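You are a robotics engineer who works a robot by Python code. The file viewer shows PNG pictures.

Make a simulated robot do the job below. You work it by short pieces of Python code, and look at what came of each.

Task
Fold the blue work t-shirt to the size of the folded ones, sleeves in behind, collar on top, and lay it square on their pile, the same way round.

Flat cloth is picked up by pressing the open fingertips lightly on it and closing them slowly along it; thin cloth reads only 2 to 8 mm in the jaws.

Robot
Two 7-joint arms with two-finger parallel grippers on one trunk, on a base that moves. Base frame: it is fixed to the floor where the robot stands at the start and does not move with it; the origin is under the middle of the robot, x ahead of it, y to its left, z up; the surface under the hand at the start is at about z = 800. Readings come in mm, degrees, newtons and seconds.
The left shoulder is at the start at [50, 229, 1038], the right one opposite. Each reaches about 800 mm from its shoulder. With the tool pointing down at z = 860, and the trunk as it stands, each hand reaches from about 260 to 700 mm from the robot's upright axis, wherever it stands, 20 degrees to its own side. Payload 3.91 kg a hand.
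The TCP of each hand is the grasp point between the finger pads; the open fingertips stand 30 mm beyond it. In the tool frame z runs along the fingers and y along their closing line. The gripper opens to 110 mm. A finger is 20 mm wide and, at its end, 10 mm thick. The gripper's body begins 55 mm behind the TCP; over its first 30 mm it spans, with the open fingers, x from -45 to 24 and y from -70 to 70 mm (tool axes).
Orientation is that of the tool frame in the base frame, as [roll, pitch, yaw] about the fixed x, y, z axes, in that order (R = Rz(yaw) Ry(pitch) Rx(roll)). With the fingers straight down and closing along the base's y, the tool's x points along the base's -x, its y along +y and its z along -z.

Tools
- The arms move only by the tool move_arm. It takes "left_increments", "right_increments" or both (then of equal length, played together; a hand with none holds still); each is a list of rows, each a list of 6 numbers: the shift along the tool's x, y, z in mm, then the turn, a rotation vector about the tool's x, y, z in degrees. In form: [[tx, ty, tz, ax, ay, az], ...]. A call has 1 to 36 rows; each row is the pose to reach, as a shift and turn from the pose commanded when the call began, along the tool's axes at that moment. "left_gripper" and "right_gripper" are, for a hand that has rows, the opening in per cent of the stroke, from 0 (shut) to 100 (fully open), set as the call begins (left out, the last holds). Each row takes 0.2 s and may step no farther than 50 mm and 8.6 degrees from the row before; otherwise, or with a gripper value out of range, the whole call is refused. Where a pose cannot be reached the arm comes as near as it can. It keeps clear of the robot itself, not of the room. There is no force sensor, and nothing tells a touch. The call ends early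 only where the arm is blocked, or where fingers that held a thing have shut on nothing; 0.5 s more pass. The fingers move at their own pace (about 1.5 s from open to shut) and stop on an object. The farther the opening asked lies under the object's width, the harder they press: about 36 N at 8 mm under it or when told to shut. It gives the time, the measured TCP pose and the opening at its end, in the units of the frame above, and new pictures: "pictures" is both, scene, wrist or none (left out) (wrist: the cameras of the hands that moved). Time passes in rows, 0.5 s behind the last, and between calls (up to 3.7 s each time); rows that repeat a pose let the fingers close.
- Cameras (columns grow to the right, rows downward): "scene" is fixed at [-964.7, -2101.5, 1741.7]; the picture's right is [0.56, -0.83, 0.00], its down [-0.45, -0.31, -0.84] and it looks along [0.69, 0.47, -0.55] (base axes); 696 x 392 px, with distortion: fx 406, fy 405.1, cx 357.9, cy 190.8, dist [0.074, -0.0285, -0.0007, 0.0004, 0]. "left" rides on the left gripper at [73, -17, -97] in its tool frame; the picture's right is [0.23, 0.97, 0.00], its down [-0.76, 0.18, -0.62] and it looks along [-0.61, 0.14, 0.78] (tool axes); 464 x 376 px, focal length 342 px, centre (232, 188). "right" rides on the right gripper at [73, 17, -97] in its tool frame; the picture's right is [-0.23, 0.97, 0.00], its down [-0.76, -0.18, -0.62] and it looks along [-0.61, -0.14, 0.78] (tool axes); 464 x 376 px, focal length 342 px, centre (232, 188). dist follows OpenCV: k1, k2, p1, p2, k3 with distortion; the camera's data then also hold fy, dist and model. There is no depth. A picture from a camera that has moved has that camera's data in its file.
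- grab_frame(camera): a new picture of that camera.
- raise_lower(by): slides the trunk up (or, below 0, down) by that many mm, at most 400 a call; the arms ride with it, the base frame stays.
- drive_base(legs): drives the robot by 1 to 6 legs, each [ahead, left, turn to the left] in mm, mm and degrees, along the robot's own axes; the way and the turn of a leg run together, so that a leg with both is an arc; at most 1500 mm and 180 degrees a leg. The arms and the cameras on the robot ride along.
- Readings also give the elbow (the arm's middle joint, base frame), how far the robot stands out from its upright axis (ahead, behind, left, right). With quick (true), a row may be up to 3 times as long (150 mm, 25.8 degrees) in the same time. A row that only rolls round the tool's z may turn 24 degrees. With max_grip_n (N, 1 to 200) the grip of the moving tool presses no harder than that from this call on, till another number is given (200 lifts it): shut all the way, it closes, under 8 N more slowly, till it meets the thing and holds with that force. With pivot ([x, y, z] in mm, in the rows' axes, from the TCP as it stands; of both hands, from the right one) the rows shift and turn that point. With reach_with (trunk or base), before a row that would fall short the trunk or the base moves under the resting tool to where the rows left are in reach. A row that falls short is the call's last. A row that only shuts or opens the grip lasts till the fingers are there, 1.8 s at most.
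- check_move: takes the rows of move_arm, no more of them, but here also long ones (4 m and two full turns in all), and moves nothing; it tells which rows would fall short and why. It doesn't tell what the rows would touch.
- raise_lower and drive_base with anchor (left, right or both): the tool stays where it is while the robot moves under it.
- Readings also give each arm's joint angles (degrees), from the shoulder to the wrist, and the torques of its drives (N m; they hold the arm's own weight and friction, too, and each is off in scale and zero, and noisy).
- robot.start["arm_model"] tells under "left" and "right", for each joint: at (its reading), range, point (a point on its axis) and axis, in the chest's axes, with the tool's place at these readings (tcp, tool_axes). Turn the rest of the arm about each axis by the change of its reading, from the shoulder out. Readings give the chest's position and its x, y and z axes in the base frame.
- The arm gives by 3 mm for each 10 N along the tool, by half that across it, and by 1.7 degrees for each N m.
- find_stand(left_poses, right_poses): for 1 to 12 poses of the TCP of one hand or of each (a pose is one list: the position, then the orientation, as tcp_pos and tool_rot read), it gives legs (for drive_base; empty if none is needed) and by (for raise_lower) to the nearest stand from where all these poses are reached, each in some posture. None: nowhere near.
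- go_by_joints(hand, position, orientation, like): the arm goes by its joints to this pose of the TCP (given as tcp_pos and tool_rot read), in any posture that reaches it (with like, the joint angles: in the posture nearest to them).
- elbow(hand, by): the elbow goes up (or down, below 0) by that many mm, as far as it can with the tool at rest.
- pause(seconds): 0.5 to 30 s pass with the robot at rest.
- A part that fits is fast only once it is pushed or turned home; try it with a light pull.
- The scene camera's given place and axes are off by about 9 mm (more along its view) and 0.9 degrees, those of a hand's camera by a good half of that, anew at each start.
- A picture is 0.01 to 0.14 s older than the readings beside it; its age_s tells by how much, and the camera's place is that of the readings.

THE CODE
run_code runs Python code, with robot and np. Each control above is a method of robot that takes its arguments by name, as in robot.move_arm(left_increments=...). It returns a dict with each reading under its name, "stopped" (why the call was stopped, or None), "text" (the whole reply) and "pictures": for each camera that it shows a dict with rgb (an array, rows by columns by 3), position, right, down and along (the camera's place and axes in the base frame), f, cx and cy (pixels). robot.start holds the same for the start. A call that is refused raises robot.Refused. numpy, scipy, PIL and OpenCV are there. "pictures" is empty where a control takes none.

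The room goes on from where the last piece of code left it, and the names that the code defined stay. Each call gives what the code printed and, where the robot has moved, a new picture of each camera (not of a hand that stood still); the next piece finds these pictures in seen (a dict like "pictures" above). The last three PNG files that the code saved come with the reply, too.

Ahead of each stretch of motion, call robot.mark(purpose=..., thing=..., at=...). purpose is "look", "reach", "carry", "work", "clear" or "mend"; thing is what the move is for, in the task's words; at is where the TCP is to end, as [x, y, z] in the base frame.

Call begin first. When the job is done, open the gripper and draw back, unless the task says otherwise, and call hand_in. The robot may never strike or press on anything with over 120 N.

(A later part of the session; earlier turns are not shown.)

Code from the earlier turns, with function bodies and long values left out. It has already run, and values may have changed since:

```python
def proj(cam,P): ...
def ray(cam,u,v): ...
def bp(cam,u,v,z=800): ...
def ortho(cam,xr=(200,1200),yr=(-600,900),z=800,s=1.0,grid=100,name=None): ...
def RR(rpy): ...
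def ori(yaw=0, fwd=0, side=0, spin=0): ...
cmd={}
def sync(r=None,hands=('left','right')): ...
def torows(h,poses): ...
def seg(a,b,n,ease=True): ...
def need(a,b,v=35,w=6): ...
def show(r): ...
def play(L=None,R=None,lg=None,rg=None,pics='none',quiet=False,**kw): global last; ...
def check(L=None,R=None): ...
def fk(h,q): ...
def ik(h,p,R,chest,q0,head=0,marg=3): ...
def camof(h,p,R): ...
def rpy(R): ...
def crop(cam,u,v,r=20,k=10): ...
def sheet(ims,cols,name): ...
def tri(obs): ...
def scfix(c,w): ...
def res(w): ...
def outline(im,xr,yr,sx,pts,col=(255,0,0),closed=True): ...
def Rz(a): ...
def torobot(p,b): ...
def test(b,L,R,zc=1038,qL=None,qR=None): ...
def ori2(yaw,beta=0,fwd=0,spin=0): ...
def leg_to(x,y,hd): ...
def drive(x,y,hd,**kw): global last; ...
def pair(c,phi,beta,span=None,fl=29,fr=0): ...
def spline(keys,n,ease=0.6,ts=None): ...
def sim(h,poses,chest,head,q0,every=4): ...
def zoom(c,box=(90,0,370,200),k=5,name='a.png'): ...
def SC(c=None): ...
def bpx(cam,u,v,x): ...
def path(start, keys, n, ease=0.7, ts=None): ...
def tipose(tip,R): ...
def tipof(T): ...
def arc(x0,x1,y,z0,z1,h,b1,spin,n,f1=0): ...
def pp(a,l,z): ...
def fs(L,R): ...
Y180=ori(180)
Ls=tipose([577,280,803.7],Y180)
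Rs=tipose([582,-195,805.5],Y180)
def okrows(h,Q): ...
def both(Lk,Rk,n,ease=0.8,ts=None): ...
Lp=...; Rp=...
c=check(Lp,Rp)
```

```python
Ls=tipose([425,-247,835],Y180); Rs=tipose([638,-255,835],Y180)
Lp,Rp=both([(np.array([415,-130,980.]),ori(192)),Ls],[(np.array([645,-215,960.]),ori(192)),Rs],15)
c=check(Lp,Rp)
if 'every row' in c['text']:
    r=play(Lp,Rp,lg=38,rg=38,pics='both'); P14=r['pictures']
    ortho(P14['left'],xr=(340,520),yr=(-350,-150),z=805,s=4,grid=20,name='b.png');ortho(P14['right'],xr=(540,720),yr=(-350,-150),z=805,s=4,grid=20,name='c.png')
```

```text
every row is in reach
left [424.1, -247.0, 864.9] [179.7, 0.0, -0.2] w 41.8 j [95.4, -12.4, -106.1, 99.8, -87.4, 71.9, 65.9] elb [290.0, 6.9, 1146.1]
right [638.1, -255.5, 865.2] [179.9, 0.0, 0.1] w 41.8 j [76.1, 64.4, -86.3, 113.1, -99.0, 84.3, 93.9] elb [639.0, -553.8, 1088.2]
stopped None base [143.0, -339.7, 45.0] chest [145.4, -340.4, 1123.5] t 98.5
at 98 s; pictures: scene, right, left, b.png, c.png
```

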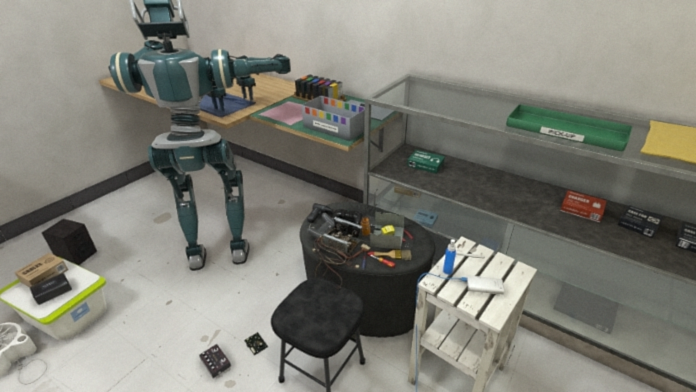

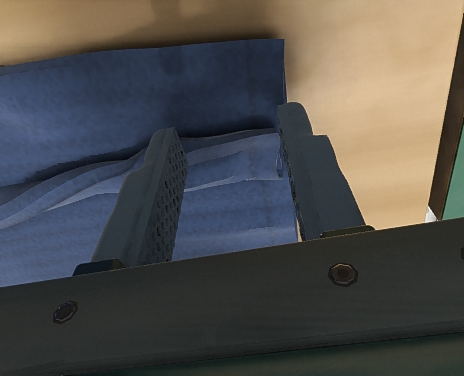

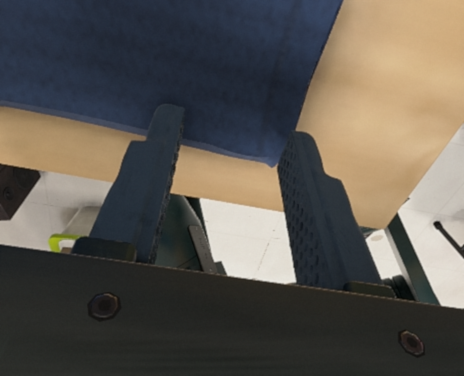

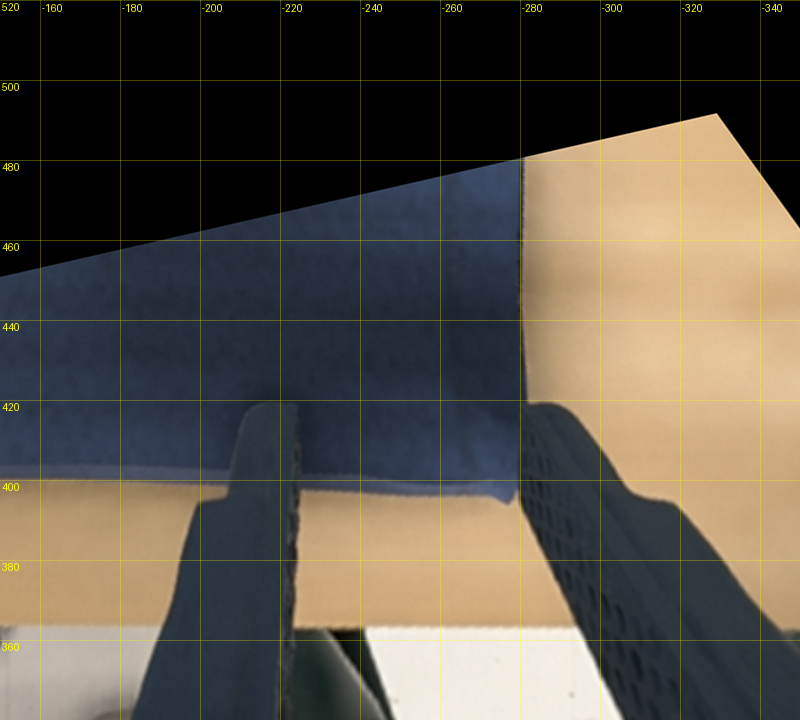

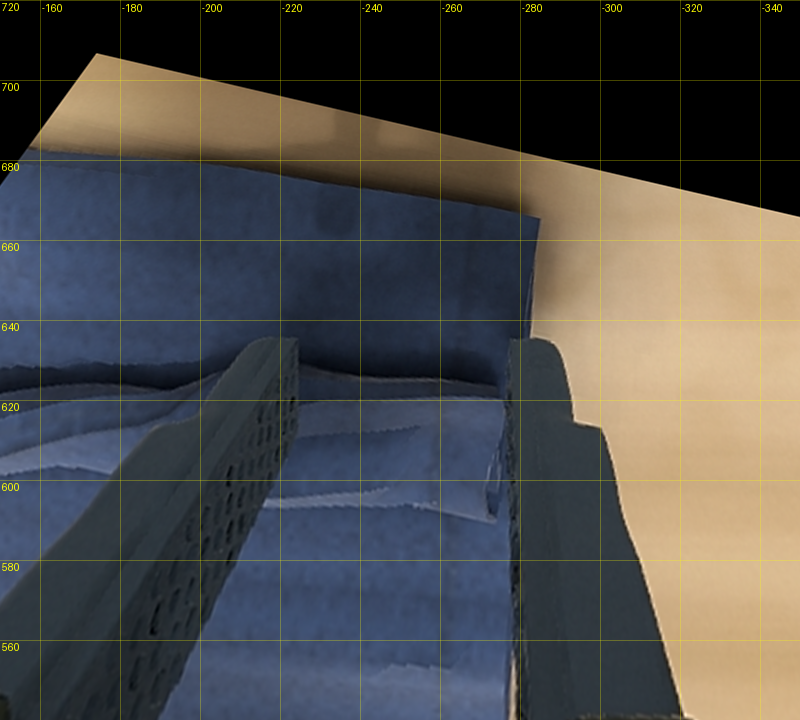

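```python
Ls=tipose([423,-248,803.5],Y180); Rs=tipose([643,-250,804],Y180)
r=play(seg(cmd['left'],Ls,4),seg(cmd['right'],Rs,4))
robot.mark(purpose='work',thing='blue work t-shirt: pinch both hem corners',at=[423,-232,834])
if not r['stopped']:
    Lp=seg(cmd['left'],tipose([423,-232,803.5],Y180),8,ease=False); Rp=seg(cmd['right'],tipose([643,-234,804],Y180),8,ease=False)
    r=play(Lp+Lp[-1:],Rp+Rp[-1:],lg=0,rg=0,max_grip_n=7.5,pics='both')
```

```text
left [422.7, -248.2, 836.3] [179.7, -0.2, -0.1] w 41.4 j [92.6, -13.4, -109.6, 98.6, -90.5, 69.4, 66.5] elb [292.9, 2.9, 1129.8]
right [642.7, -250.5, 837.1] [179.8, 0.0, 0.2] w 42.2 j [74.8, 62.5, -89.5, 109.8, -101.1, 80.4, 93.0] elb [640.9, -545.1, 1082.0]
stopped None base [143.0, -339.7, 45.0] chest [144.5, -340.7, 1123.7] t 99.6
left [422.9, -232.9, 836.3] [179.8, -0.2, 0.0] w 12.6 j [92.9, -11.0, -109.8, 99.5, -90.5, 69.1, 65.1] elb [287.0, 13.9, 1132.1]
right [643.2, -235.0, 837.0] [-179.9, -0.1, 0.0] w 13.3 j [74.9, 59.8, -89.1, 107.7, -101.0, 80.7, 93.8] elb [643.2, -531.2, 1077.9]
stopped None base [143.0, -339.7, 45.0] chest [144.8, -340.8, 1123.3] t 102.0
at 102 s; pictures: scene, right, left
```

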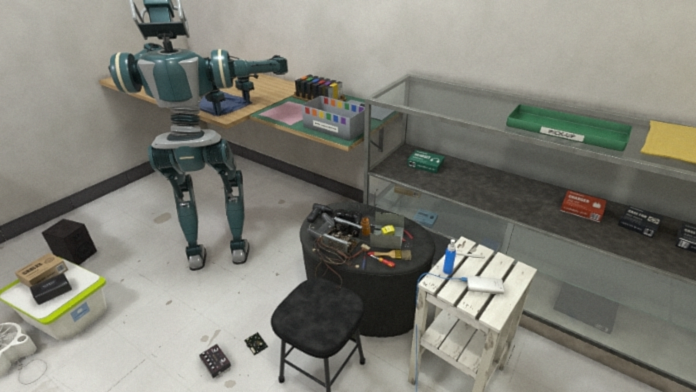

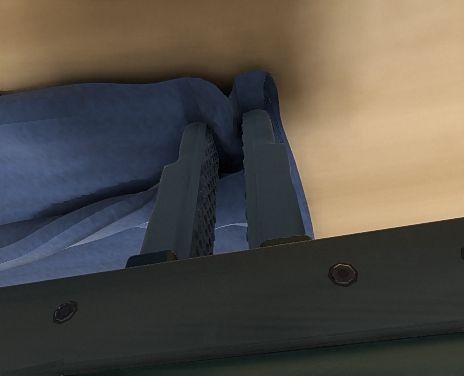

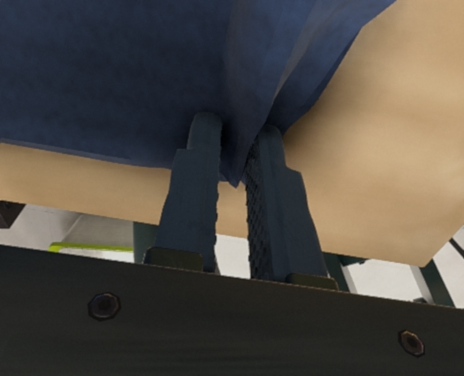

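```python
Lp=[cmd['left']]*3+seg(cmd['left'],tipose([423,-226,830],Y180),3); Rp=[cmd['right']]*3+seg(cmd['right'],tipose([643,-228,830],Y180),3)
robot.mark(purpose='work',thing='blue work t-shirt: fold the hem up to the shoulders',at=[423,330,850])
r=play(Lp,Rp,lg=0,rg=0,max_grip_n=200,pics='both')
```

```text
left [422.4, -226.3, 860.8] [-179.8, 0.0, 0.0] w 3.3 j [97.1, -9.7, -107.6, 101.3, -86.7, 70.4, 64.4] elb [282.0, 19.1, 1151.0]
right [642.9, -228.5, 860.0] [-180.0, -0.1, 0.0] w 3.0 j [77.6, 59.3, -87.4, 108.4, -98.7, 84.3, 94.4] elb [645.0, -527.1, 1082.9]
stopped None base [143.0, -339.7, 45.0] chest [145.5, -340.6, 1119.7] t 104.0
at 104 s; pictures: scene, right, left
```

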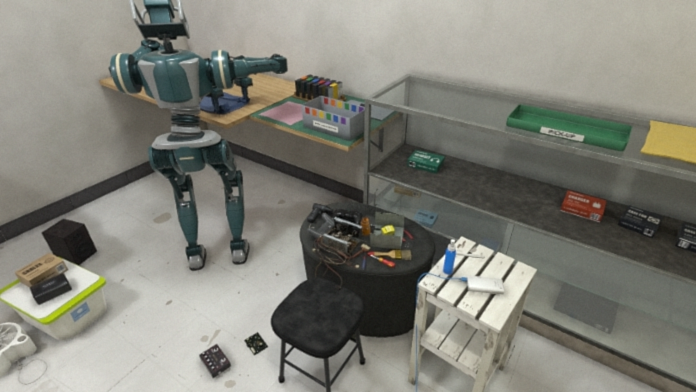

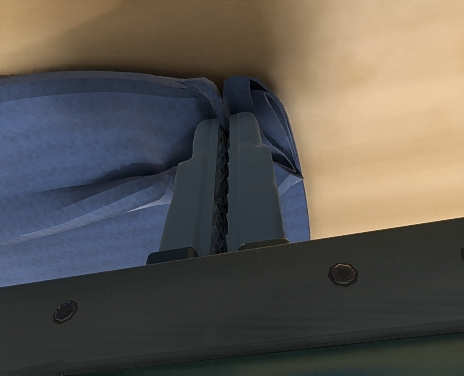

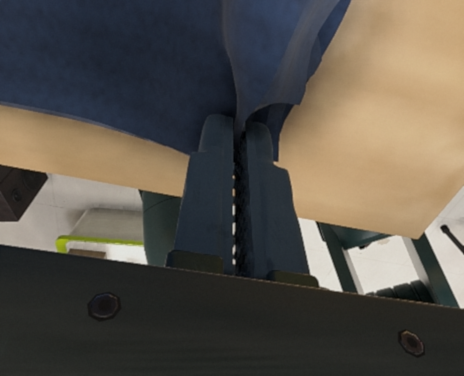

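```python
Lp,Rp=both([tipose([423,-190,905],Y180),tipose([423,-105,1015],Y180)],[tipose([643,-192,905],Y180),tipose([643,-107,1015],Y180)],9,ease=0.6)
c=check(Lp,Rp)
if 'every row' in c['text']:
    r=play(Lp,Rp,pics='both'); zoom(r['pictures']['scene'])
```

```text
every row is in reach
left [422.4, -105.6, 1045.0] [-180.0, 0.1, -0.1] w 3.3 j [111.2, 11.2, -91.5, 100.6, -69.0, 89.0, 43.8] elb [193.1, 88.9, 1234.0]
right [643.2, -106.9, 1045.0] [-179.9, 0.1, -0.1] w 3.0 j [96.4, 35.3, -79.2, 83.4, -86.3, 104.9, 94.1] elb [644.0, -397.1, 1155.9]
stopped None base [143.0, -339.7, 45.0] chest [145.7, -340.4, 1123.0] t 106.3
at 106 s; pictures: scene, right, left, a.png
```

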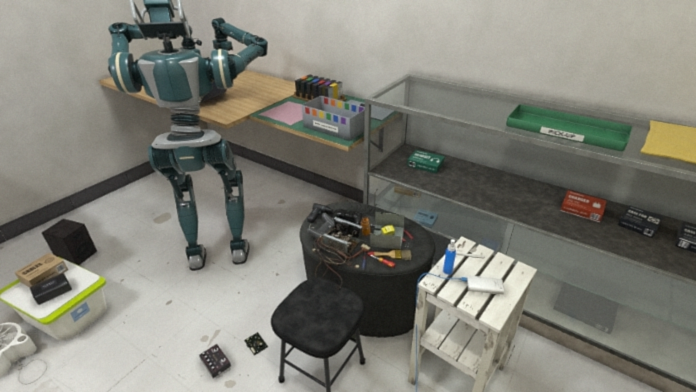

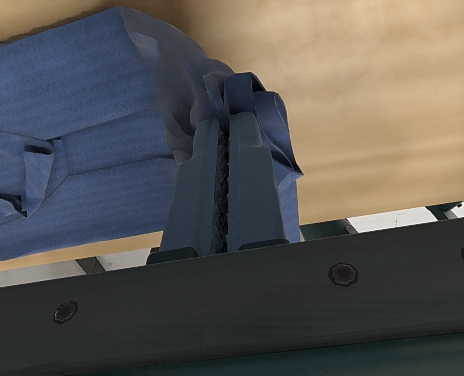

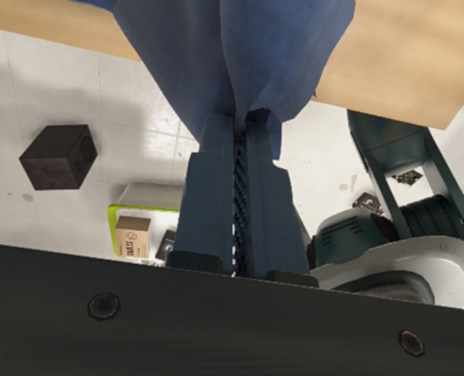

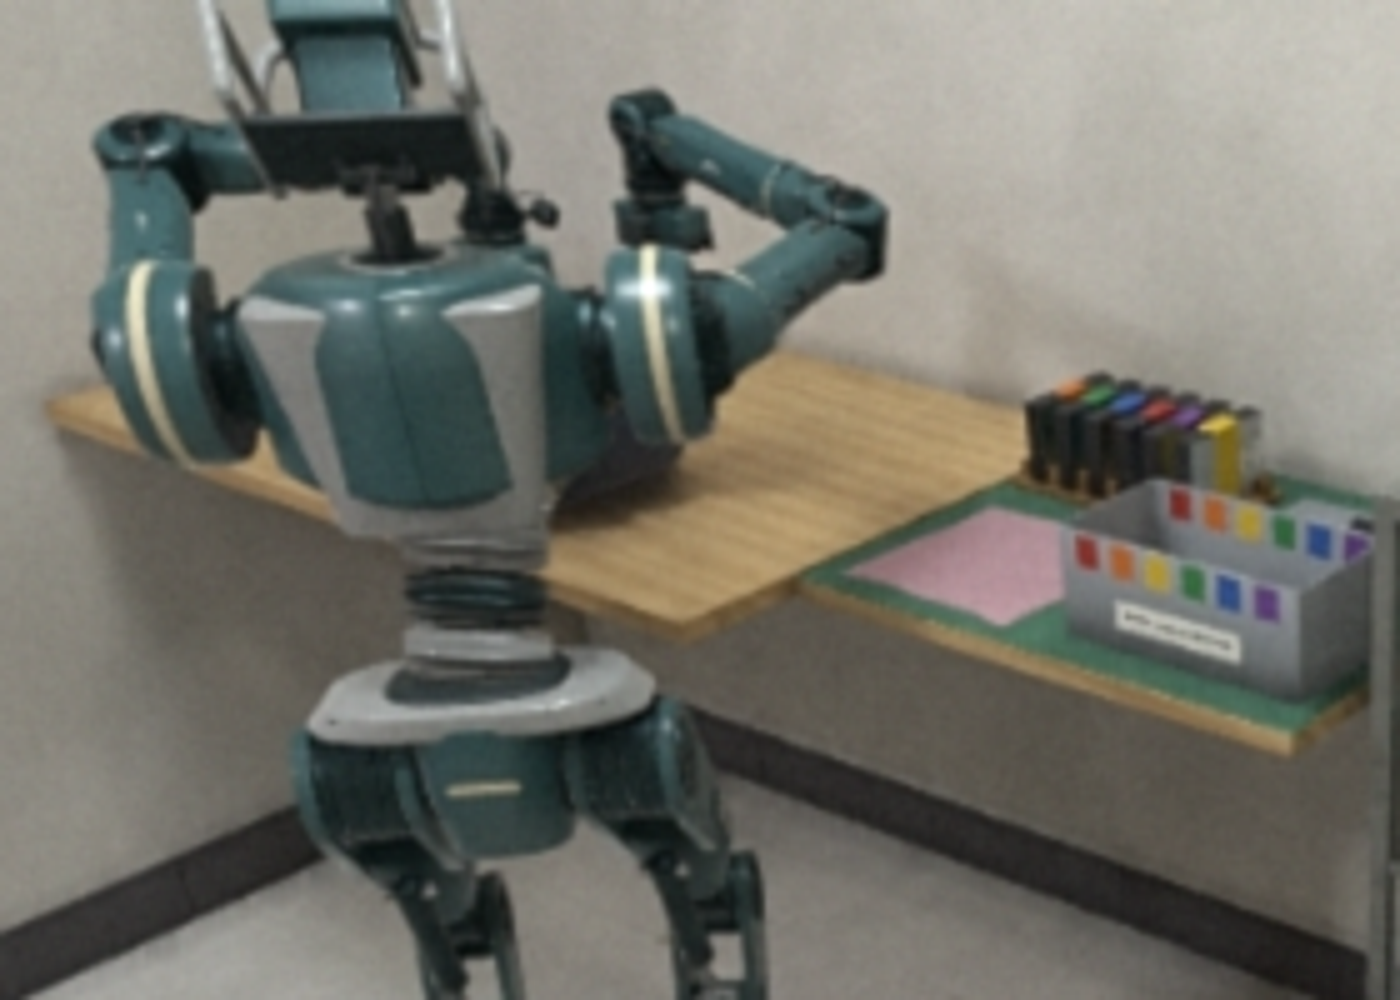

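```python
r=robot.drive_base(legs=[[285*np.sin(np.radians(45)),285*np.cos(np.radians(45)),0]]); last=r; sync(r); show(r); zoom(r['pictures']['scene'])
```

```text
left [422.1, 182.1, 1045.0] [-180.0, 0.1, 0.3] w 3.3 j [111.2, 11.2, -91.5, 100.6, -69.1, 89.0, 43.8] elb [191.9, 374.1, 1234.1]
right [642.5, 182.1, 1044.5] [-180.0, 0.0, 0.2] w 3.0 j [96.4, 35.4, -79.2, 83.5, -86.3, 104.8, 94.1] elb [644.9, -109.2, 1155.9]
stopped None base [145.7, -54.9, 45.4] chest [146.2, -54.2, 1123.1] t 109.0
at 109 s; pictures: scene, right, left, a.png
```

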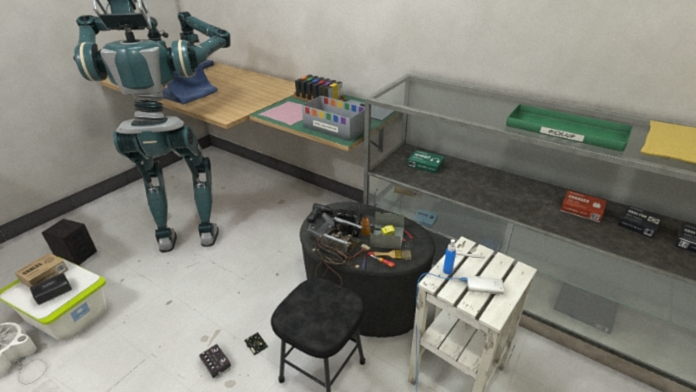

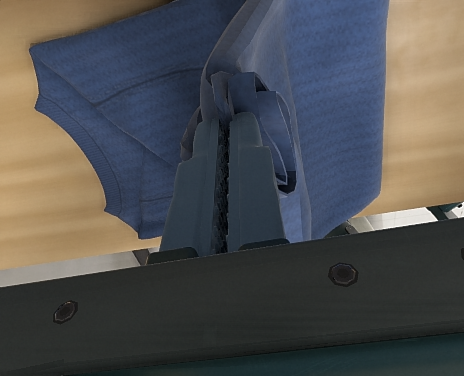

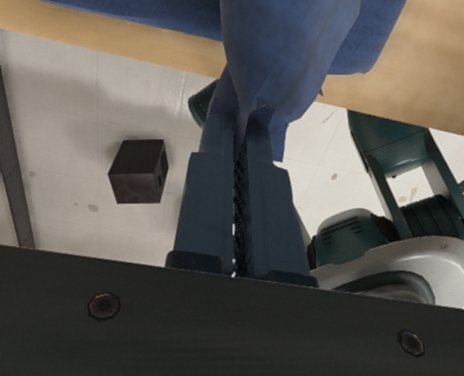

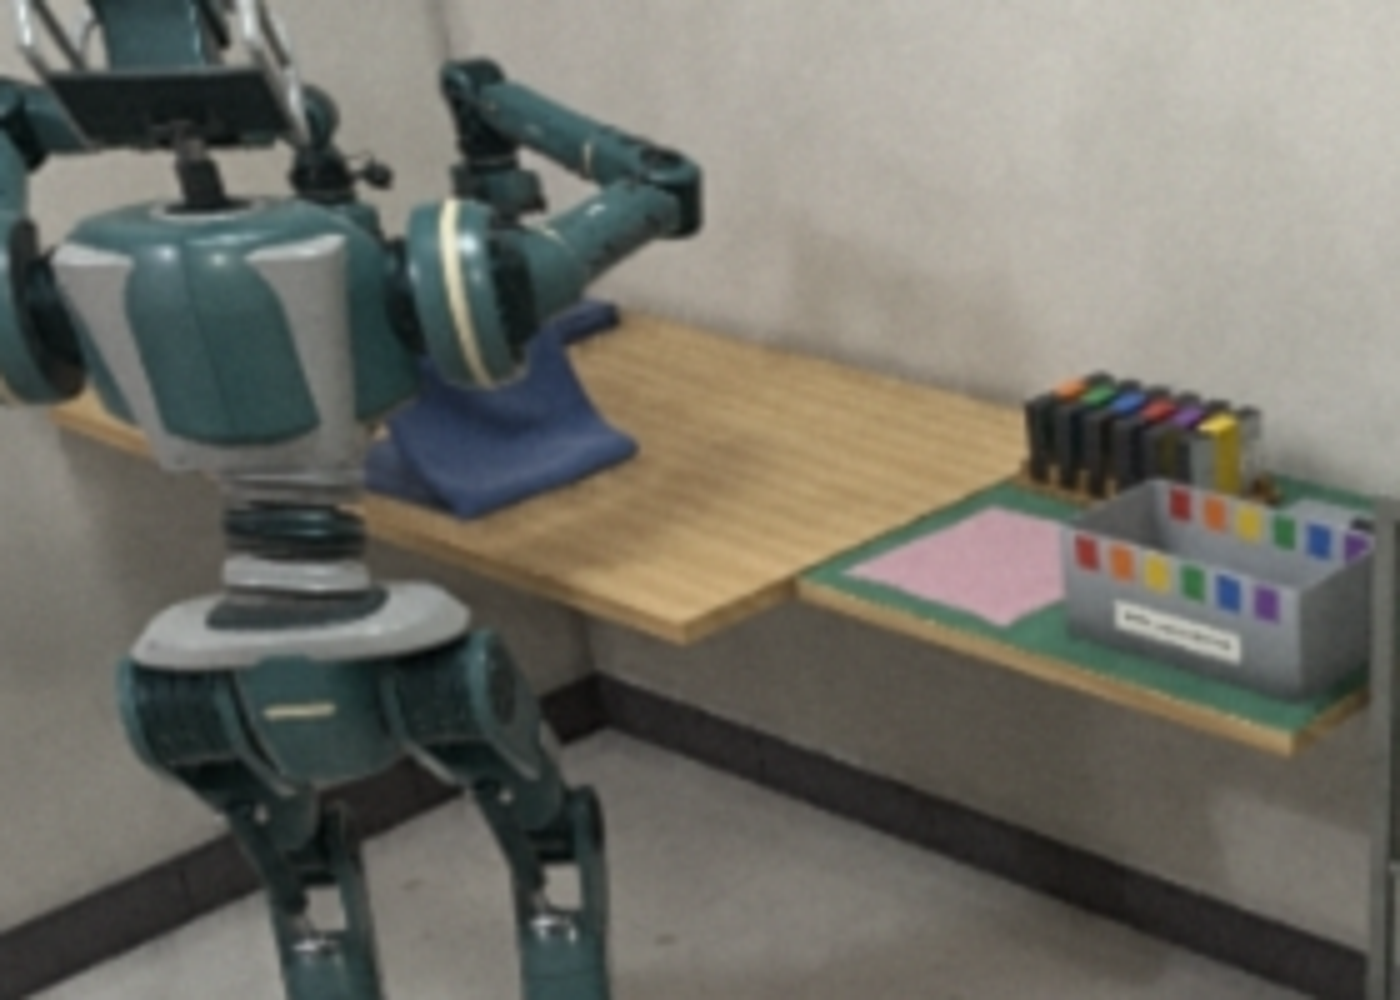

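```python
P15=dict(seen)
ortho(P15['right'],xr=(320,760),yr=(-80,480),z=806,s=2,grid=50,name='b.png')
ortho(SC(P15['scene']),xr=(250,850),yr=(-200,600),z=808,s=1.5,grid=50,name='c.png')
```

```text
at 109 s; pictures: b.png, c.png
```

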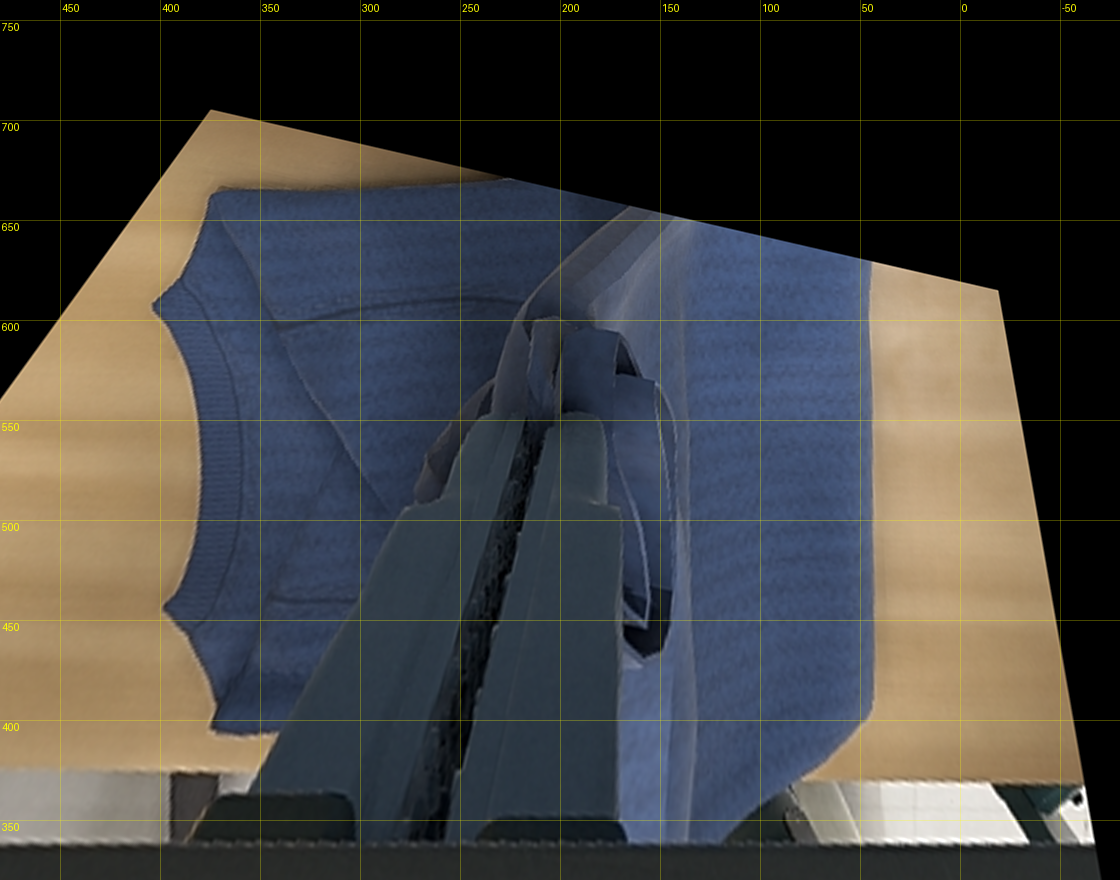

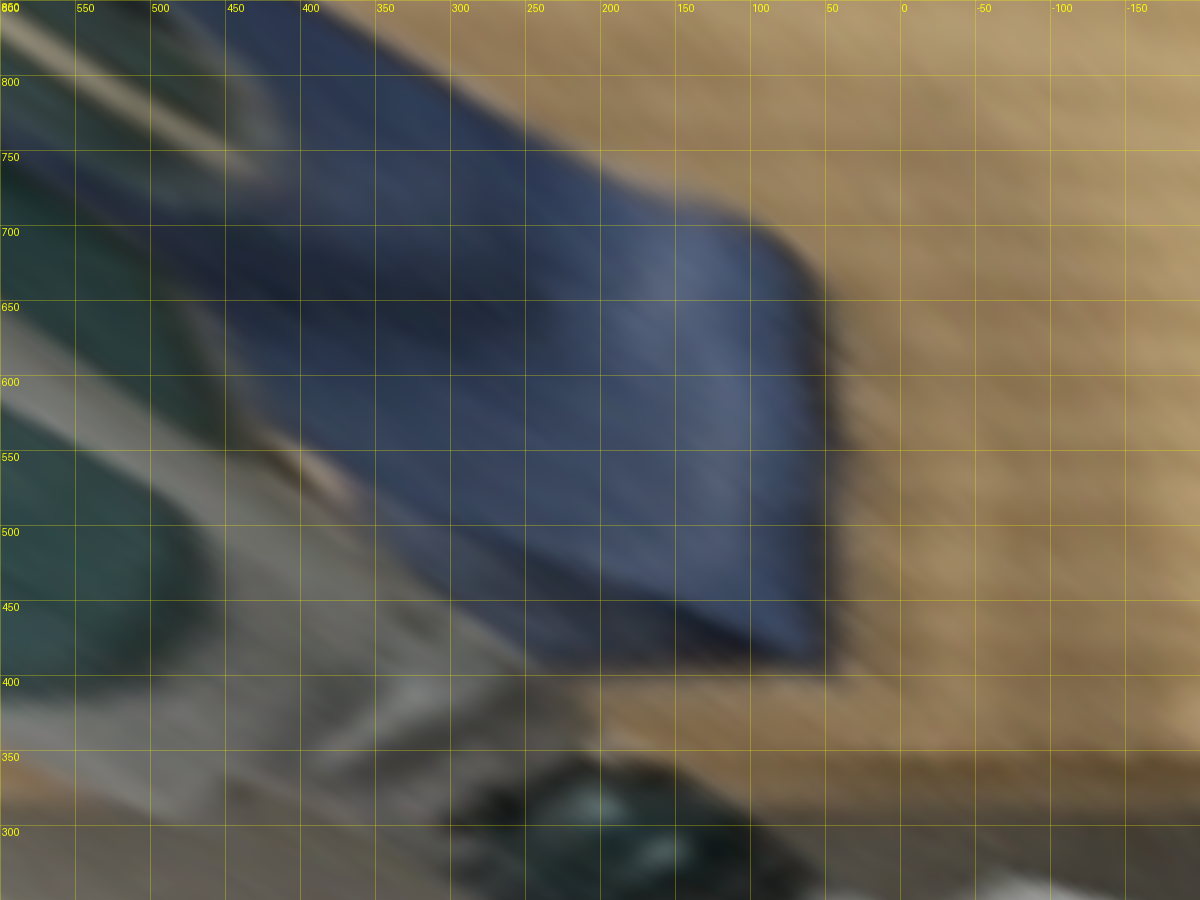

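```python
def oR(f): return ori(0,f,0,180)
for f in (12,18,24):
    Lp,Rp=both([tipose([421,255,937],Y180),tipose([420,300,862],Y180),tipose([420,316,820],Y180)],[tipose([641,255,937],oR(f*.6)),tipose([640,300,862],oR(f)),tipose([640,316,821],oR(f))],11,ease=0.7)
    c=check(Lp,Rp)
    if 'every row' in c['text']: break
if 'every row' in c['text']:
    r=play(Lp,Rp,pics='both'); zoom(r['pictures']['scene'])
```

```text
every row is in reach
left [420.3, 314.7, 851.0] [-179.9, 0.0, -0.2] w 3.3 j [91.1, 22.8, -106.4, 94.0, -90.1, 74.1, 25.5] elb [152.0, 421.9, 1122.9]
right [633.3, 315.0, 851.8] [-179.9, -12.0, 0.1] w 3.0 j [81.6, 8.8, -91.7, 54.1, -107.1, 83.0, 92.5] elb [579.0, 17.1, 1077.0]
stopped None base [145.7, -55.0, 45.4] chest [146.2, -55.5, 1123.2] t 112.6
at 113 s; pictures: scene, right, left, a.png
```

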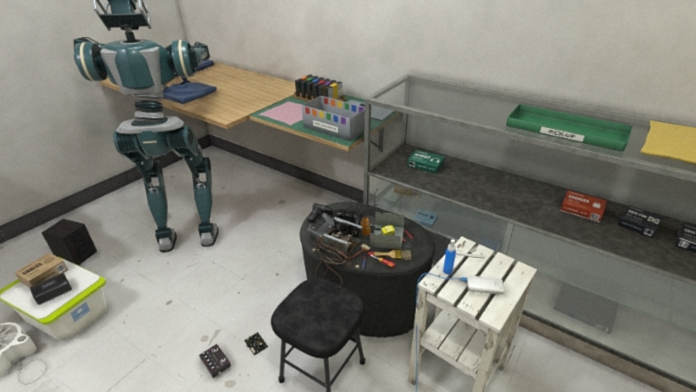

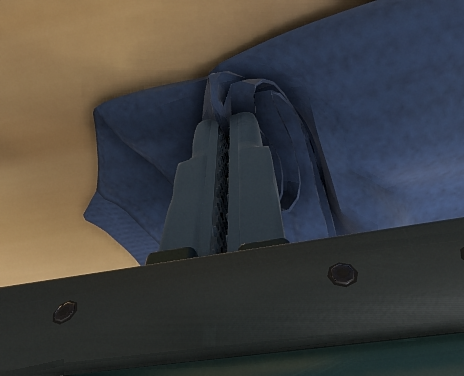

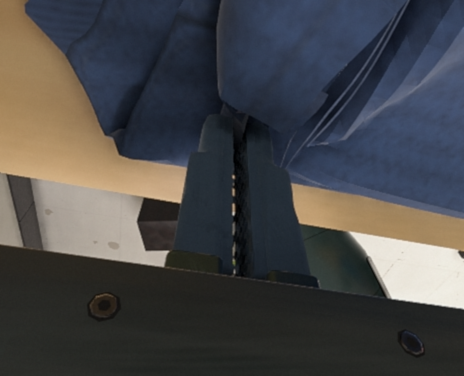

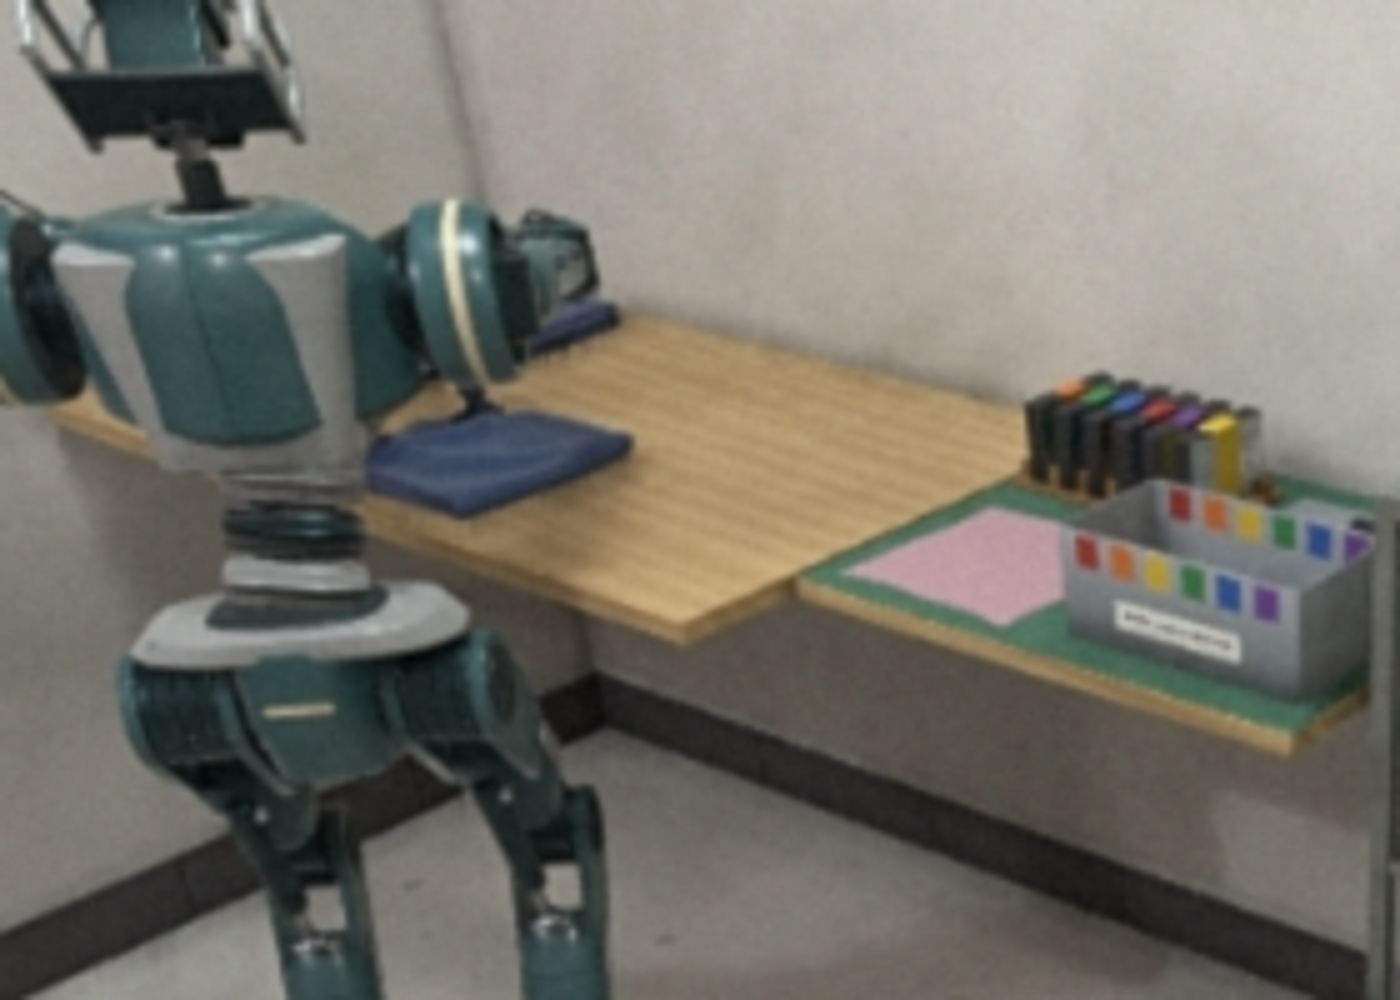

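```python
for f in (18,24,30):
    Lp,Rp=both([tipose([420,334,823],Y180),tipose([420,362,834],Y180),tipose([422,350,900],Y180),(np.array([470,190,1040.]),Y180)],
               [tipose([640,334,824],oR(f*.8)),tipose([640,362,835],oR(f)),tipose([642,345,900],oR(f*.9)),(np.array([690,190,1040.]),oR(8))],15,ease=0.4,ts=[0,3,6,9,15])
    c=check(Lp,Rp)
    if 'every row' in c['text']: break
if 'every row' in c['text']:
    robot.mark(purpose='clear',thing='blue work t-shirt: let go of the hem',at=Lp[-1][0].round().tolist())
    r=play(Lp,Rp,lg=45,rg=45,pics='both'); zoom(r['pictures']['scene']); P16=r['pictures']
    ortho(P16['right'],xr=(320,760),yr=(-80,480),z=812,s=2,grid=50,name='b.png')
```

```text
every row is in reach
left [470.0, 189.4, 1040.0] [-179.9, 0.1, -0.2] w 49.2 j [109.8, 5.0, -93.3, 88.0, -70.2, 89.4, 36.8] elb [220.0, 354.0, 1227.0]
right [689.4, 188.6, 1040.7] [-179.8, -8.0, 0.2] w 49.2 j [97.3, 34.4, -82.1, 78.3, -94.6, 102.7, 88.0] elb [643.0, -104.0, 1159.9]
stopped None base [145.7, -55.0, 45.4] chest [146.4, -55.0, 1123.1] t 116.1
at 116 s; pictures: scene, right, left, a.png, b.png
```

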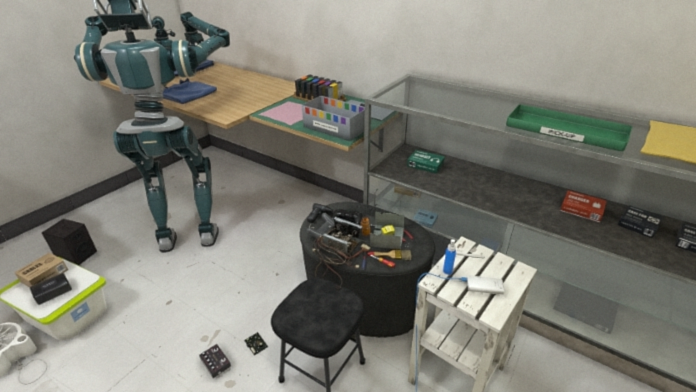

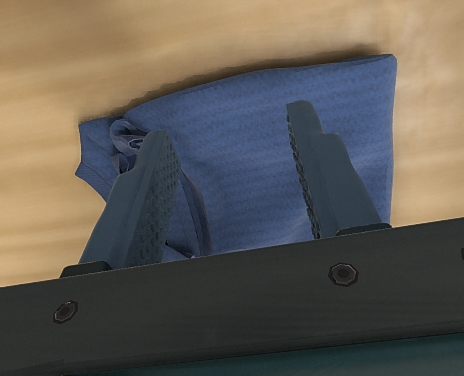

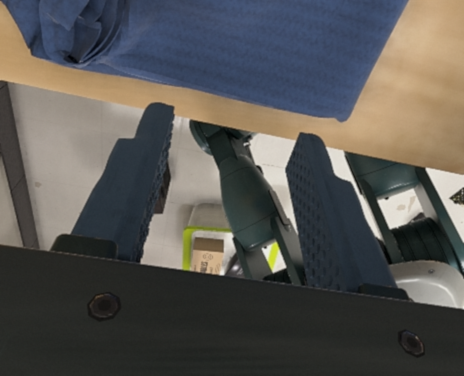

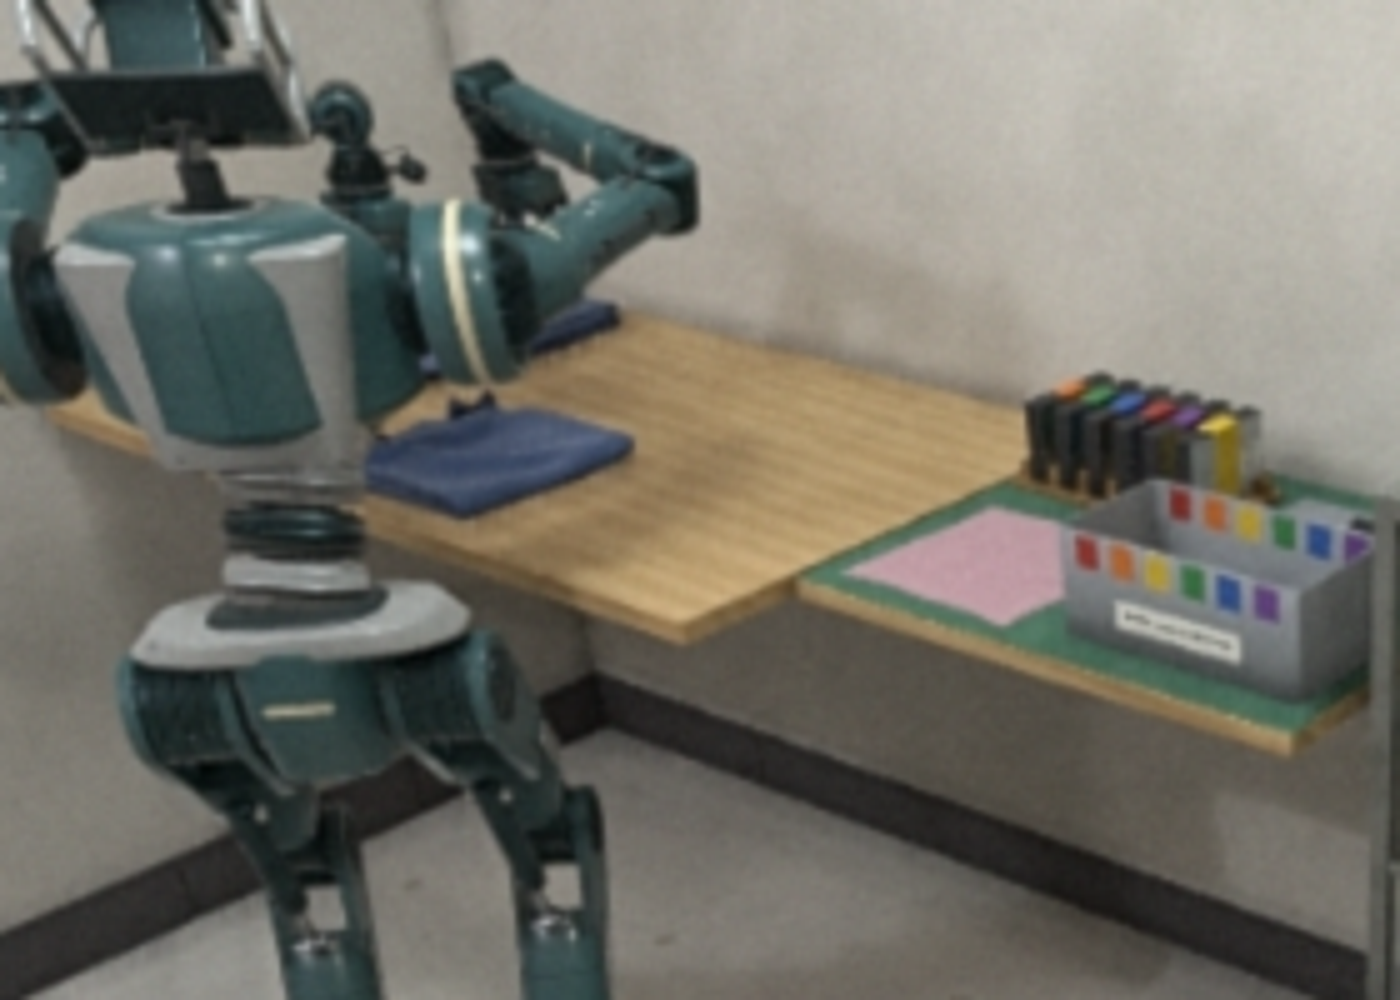

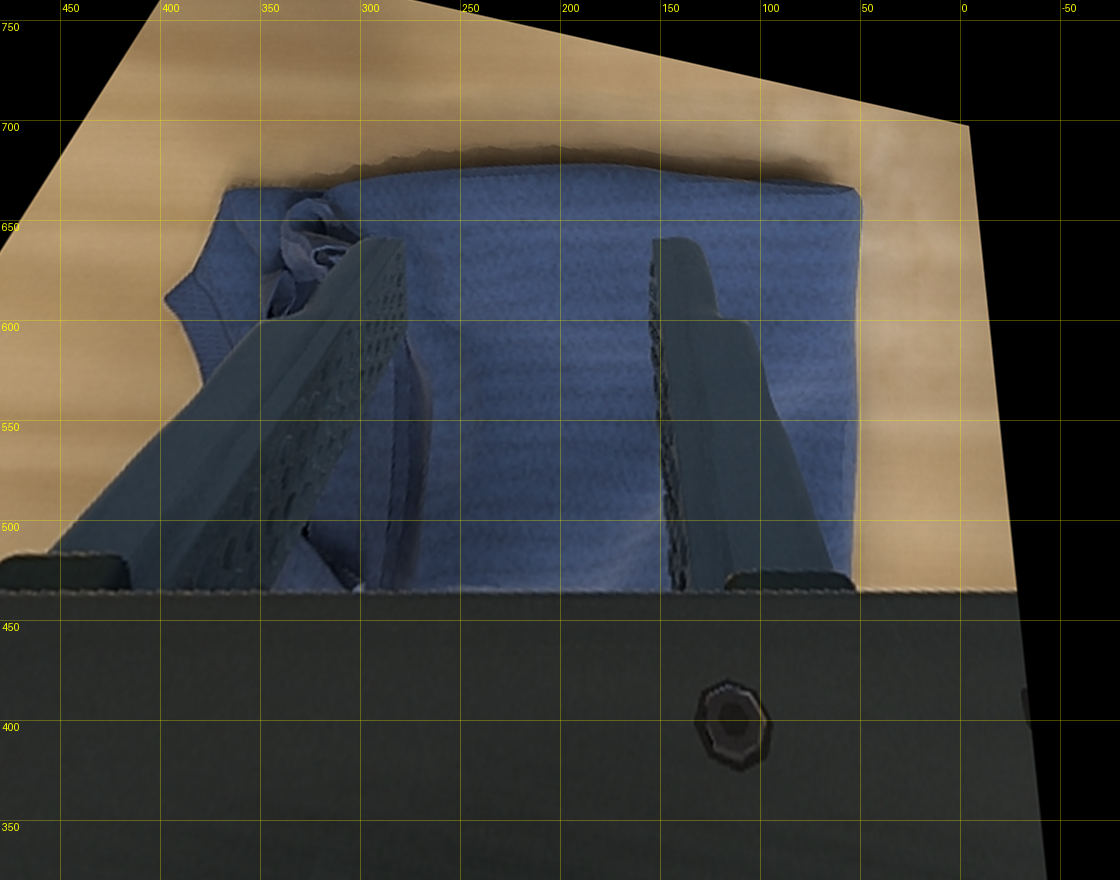

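```python
zoom(P16['right'],(60,40,420,270),4,'a.png'); zoom(P16['left'],(0,0,420,150),4,'b.png')
ortho(P16['left'],xr=(340,560),yr=(-20,420),z=812,s=3,grid=25,name='c.png')
```

```text
at 116 s; pictures: a.png, b.png, c.png
```

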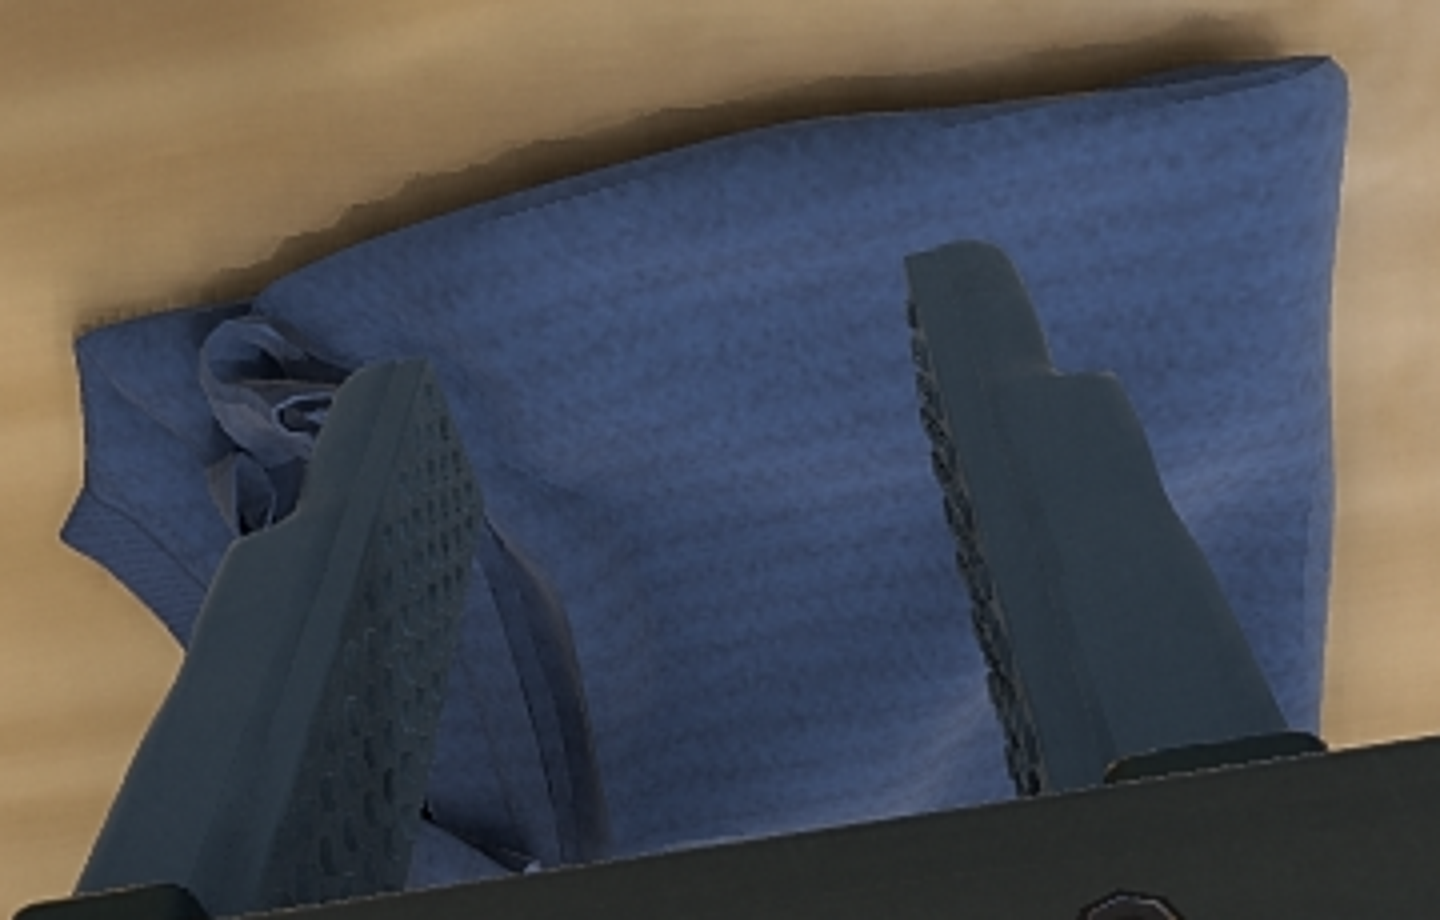

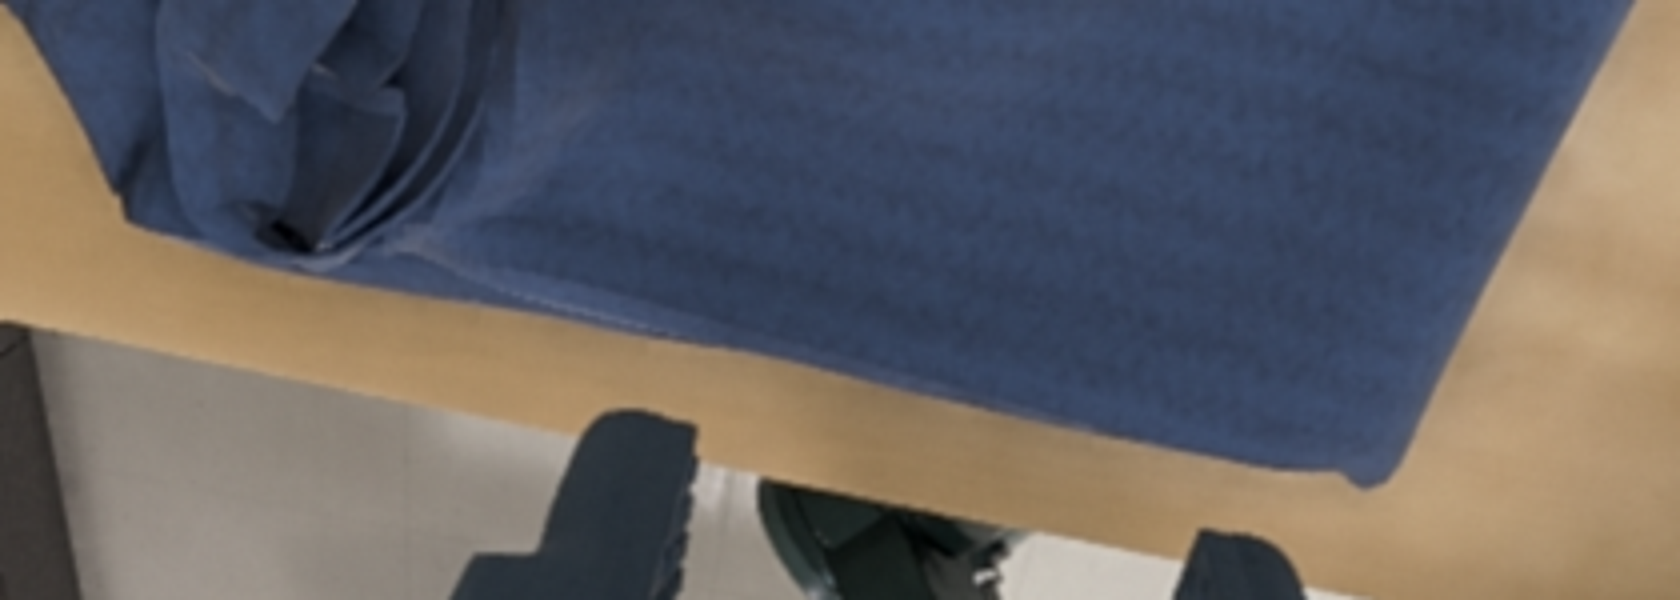

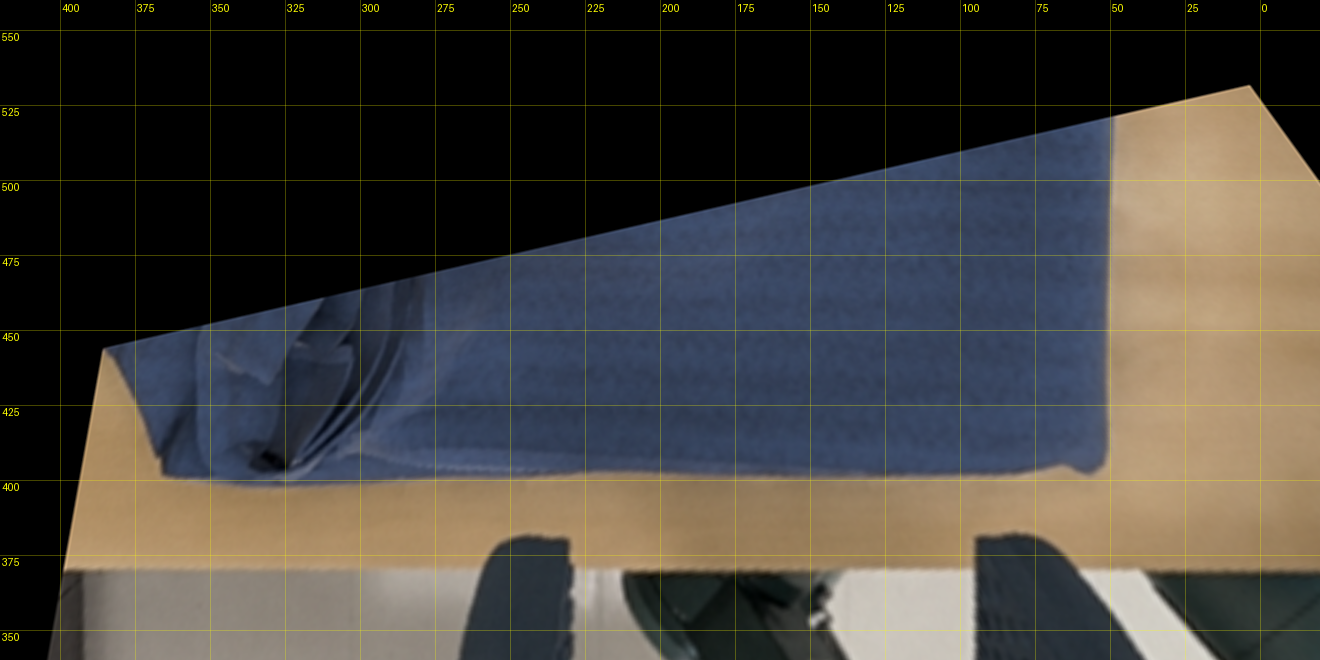

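```python
T8=ori(0,0,8,180)
Ls=tipose([434,76,805],T8); Rs=tipose([635,76,806],T8)
Lp,Rp=both([(Ls[0]+[3,5,45],T8),Ls],[(Rs[0]+[3,5,45],T8),Rs],12,ease=1)
c=check(Lp,Rp)
if 'every row' in c['text']:
    robot.mark(purpose='reach',thing='folded t-shirt: its fold edge',at=Ls[0].round().tolist())
    r=play(Lp,Rp,lg=60,rg=60,pics='both'); print(Ls[0],Rs[0])
```

```text
every row is in reach
left [433.5, 71.4, 837.1] [-172.4, -0.1, 0.0] w 66.2 j [96.4, -14.9, -112.7, 96.2, -89.6, 72.1, 64.9] elb [295.0, 282.0, 1148.9]
right [634.8, 71.0, 837.8] [-171.8, -0.1, -0.2] w 66.2 j [71.8, 61.3, -86.3, 110.6, -103.4, 73.5, 95.6] elb [642.0, -251.9, 1073.9]
stopped None base [145.7, -55.0, 45.4] chest [145.8, -55.0, 1124.3] t 119.0
[434.          71.82480697 834.70804206] [635.          71.82480697 835.70804206]
at 119 s; pictures: scene, right, left
```

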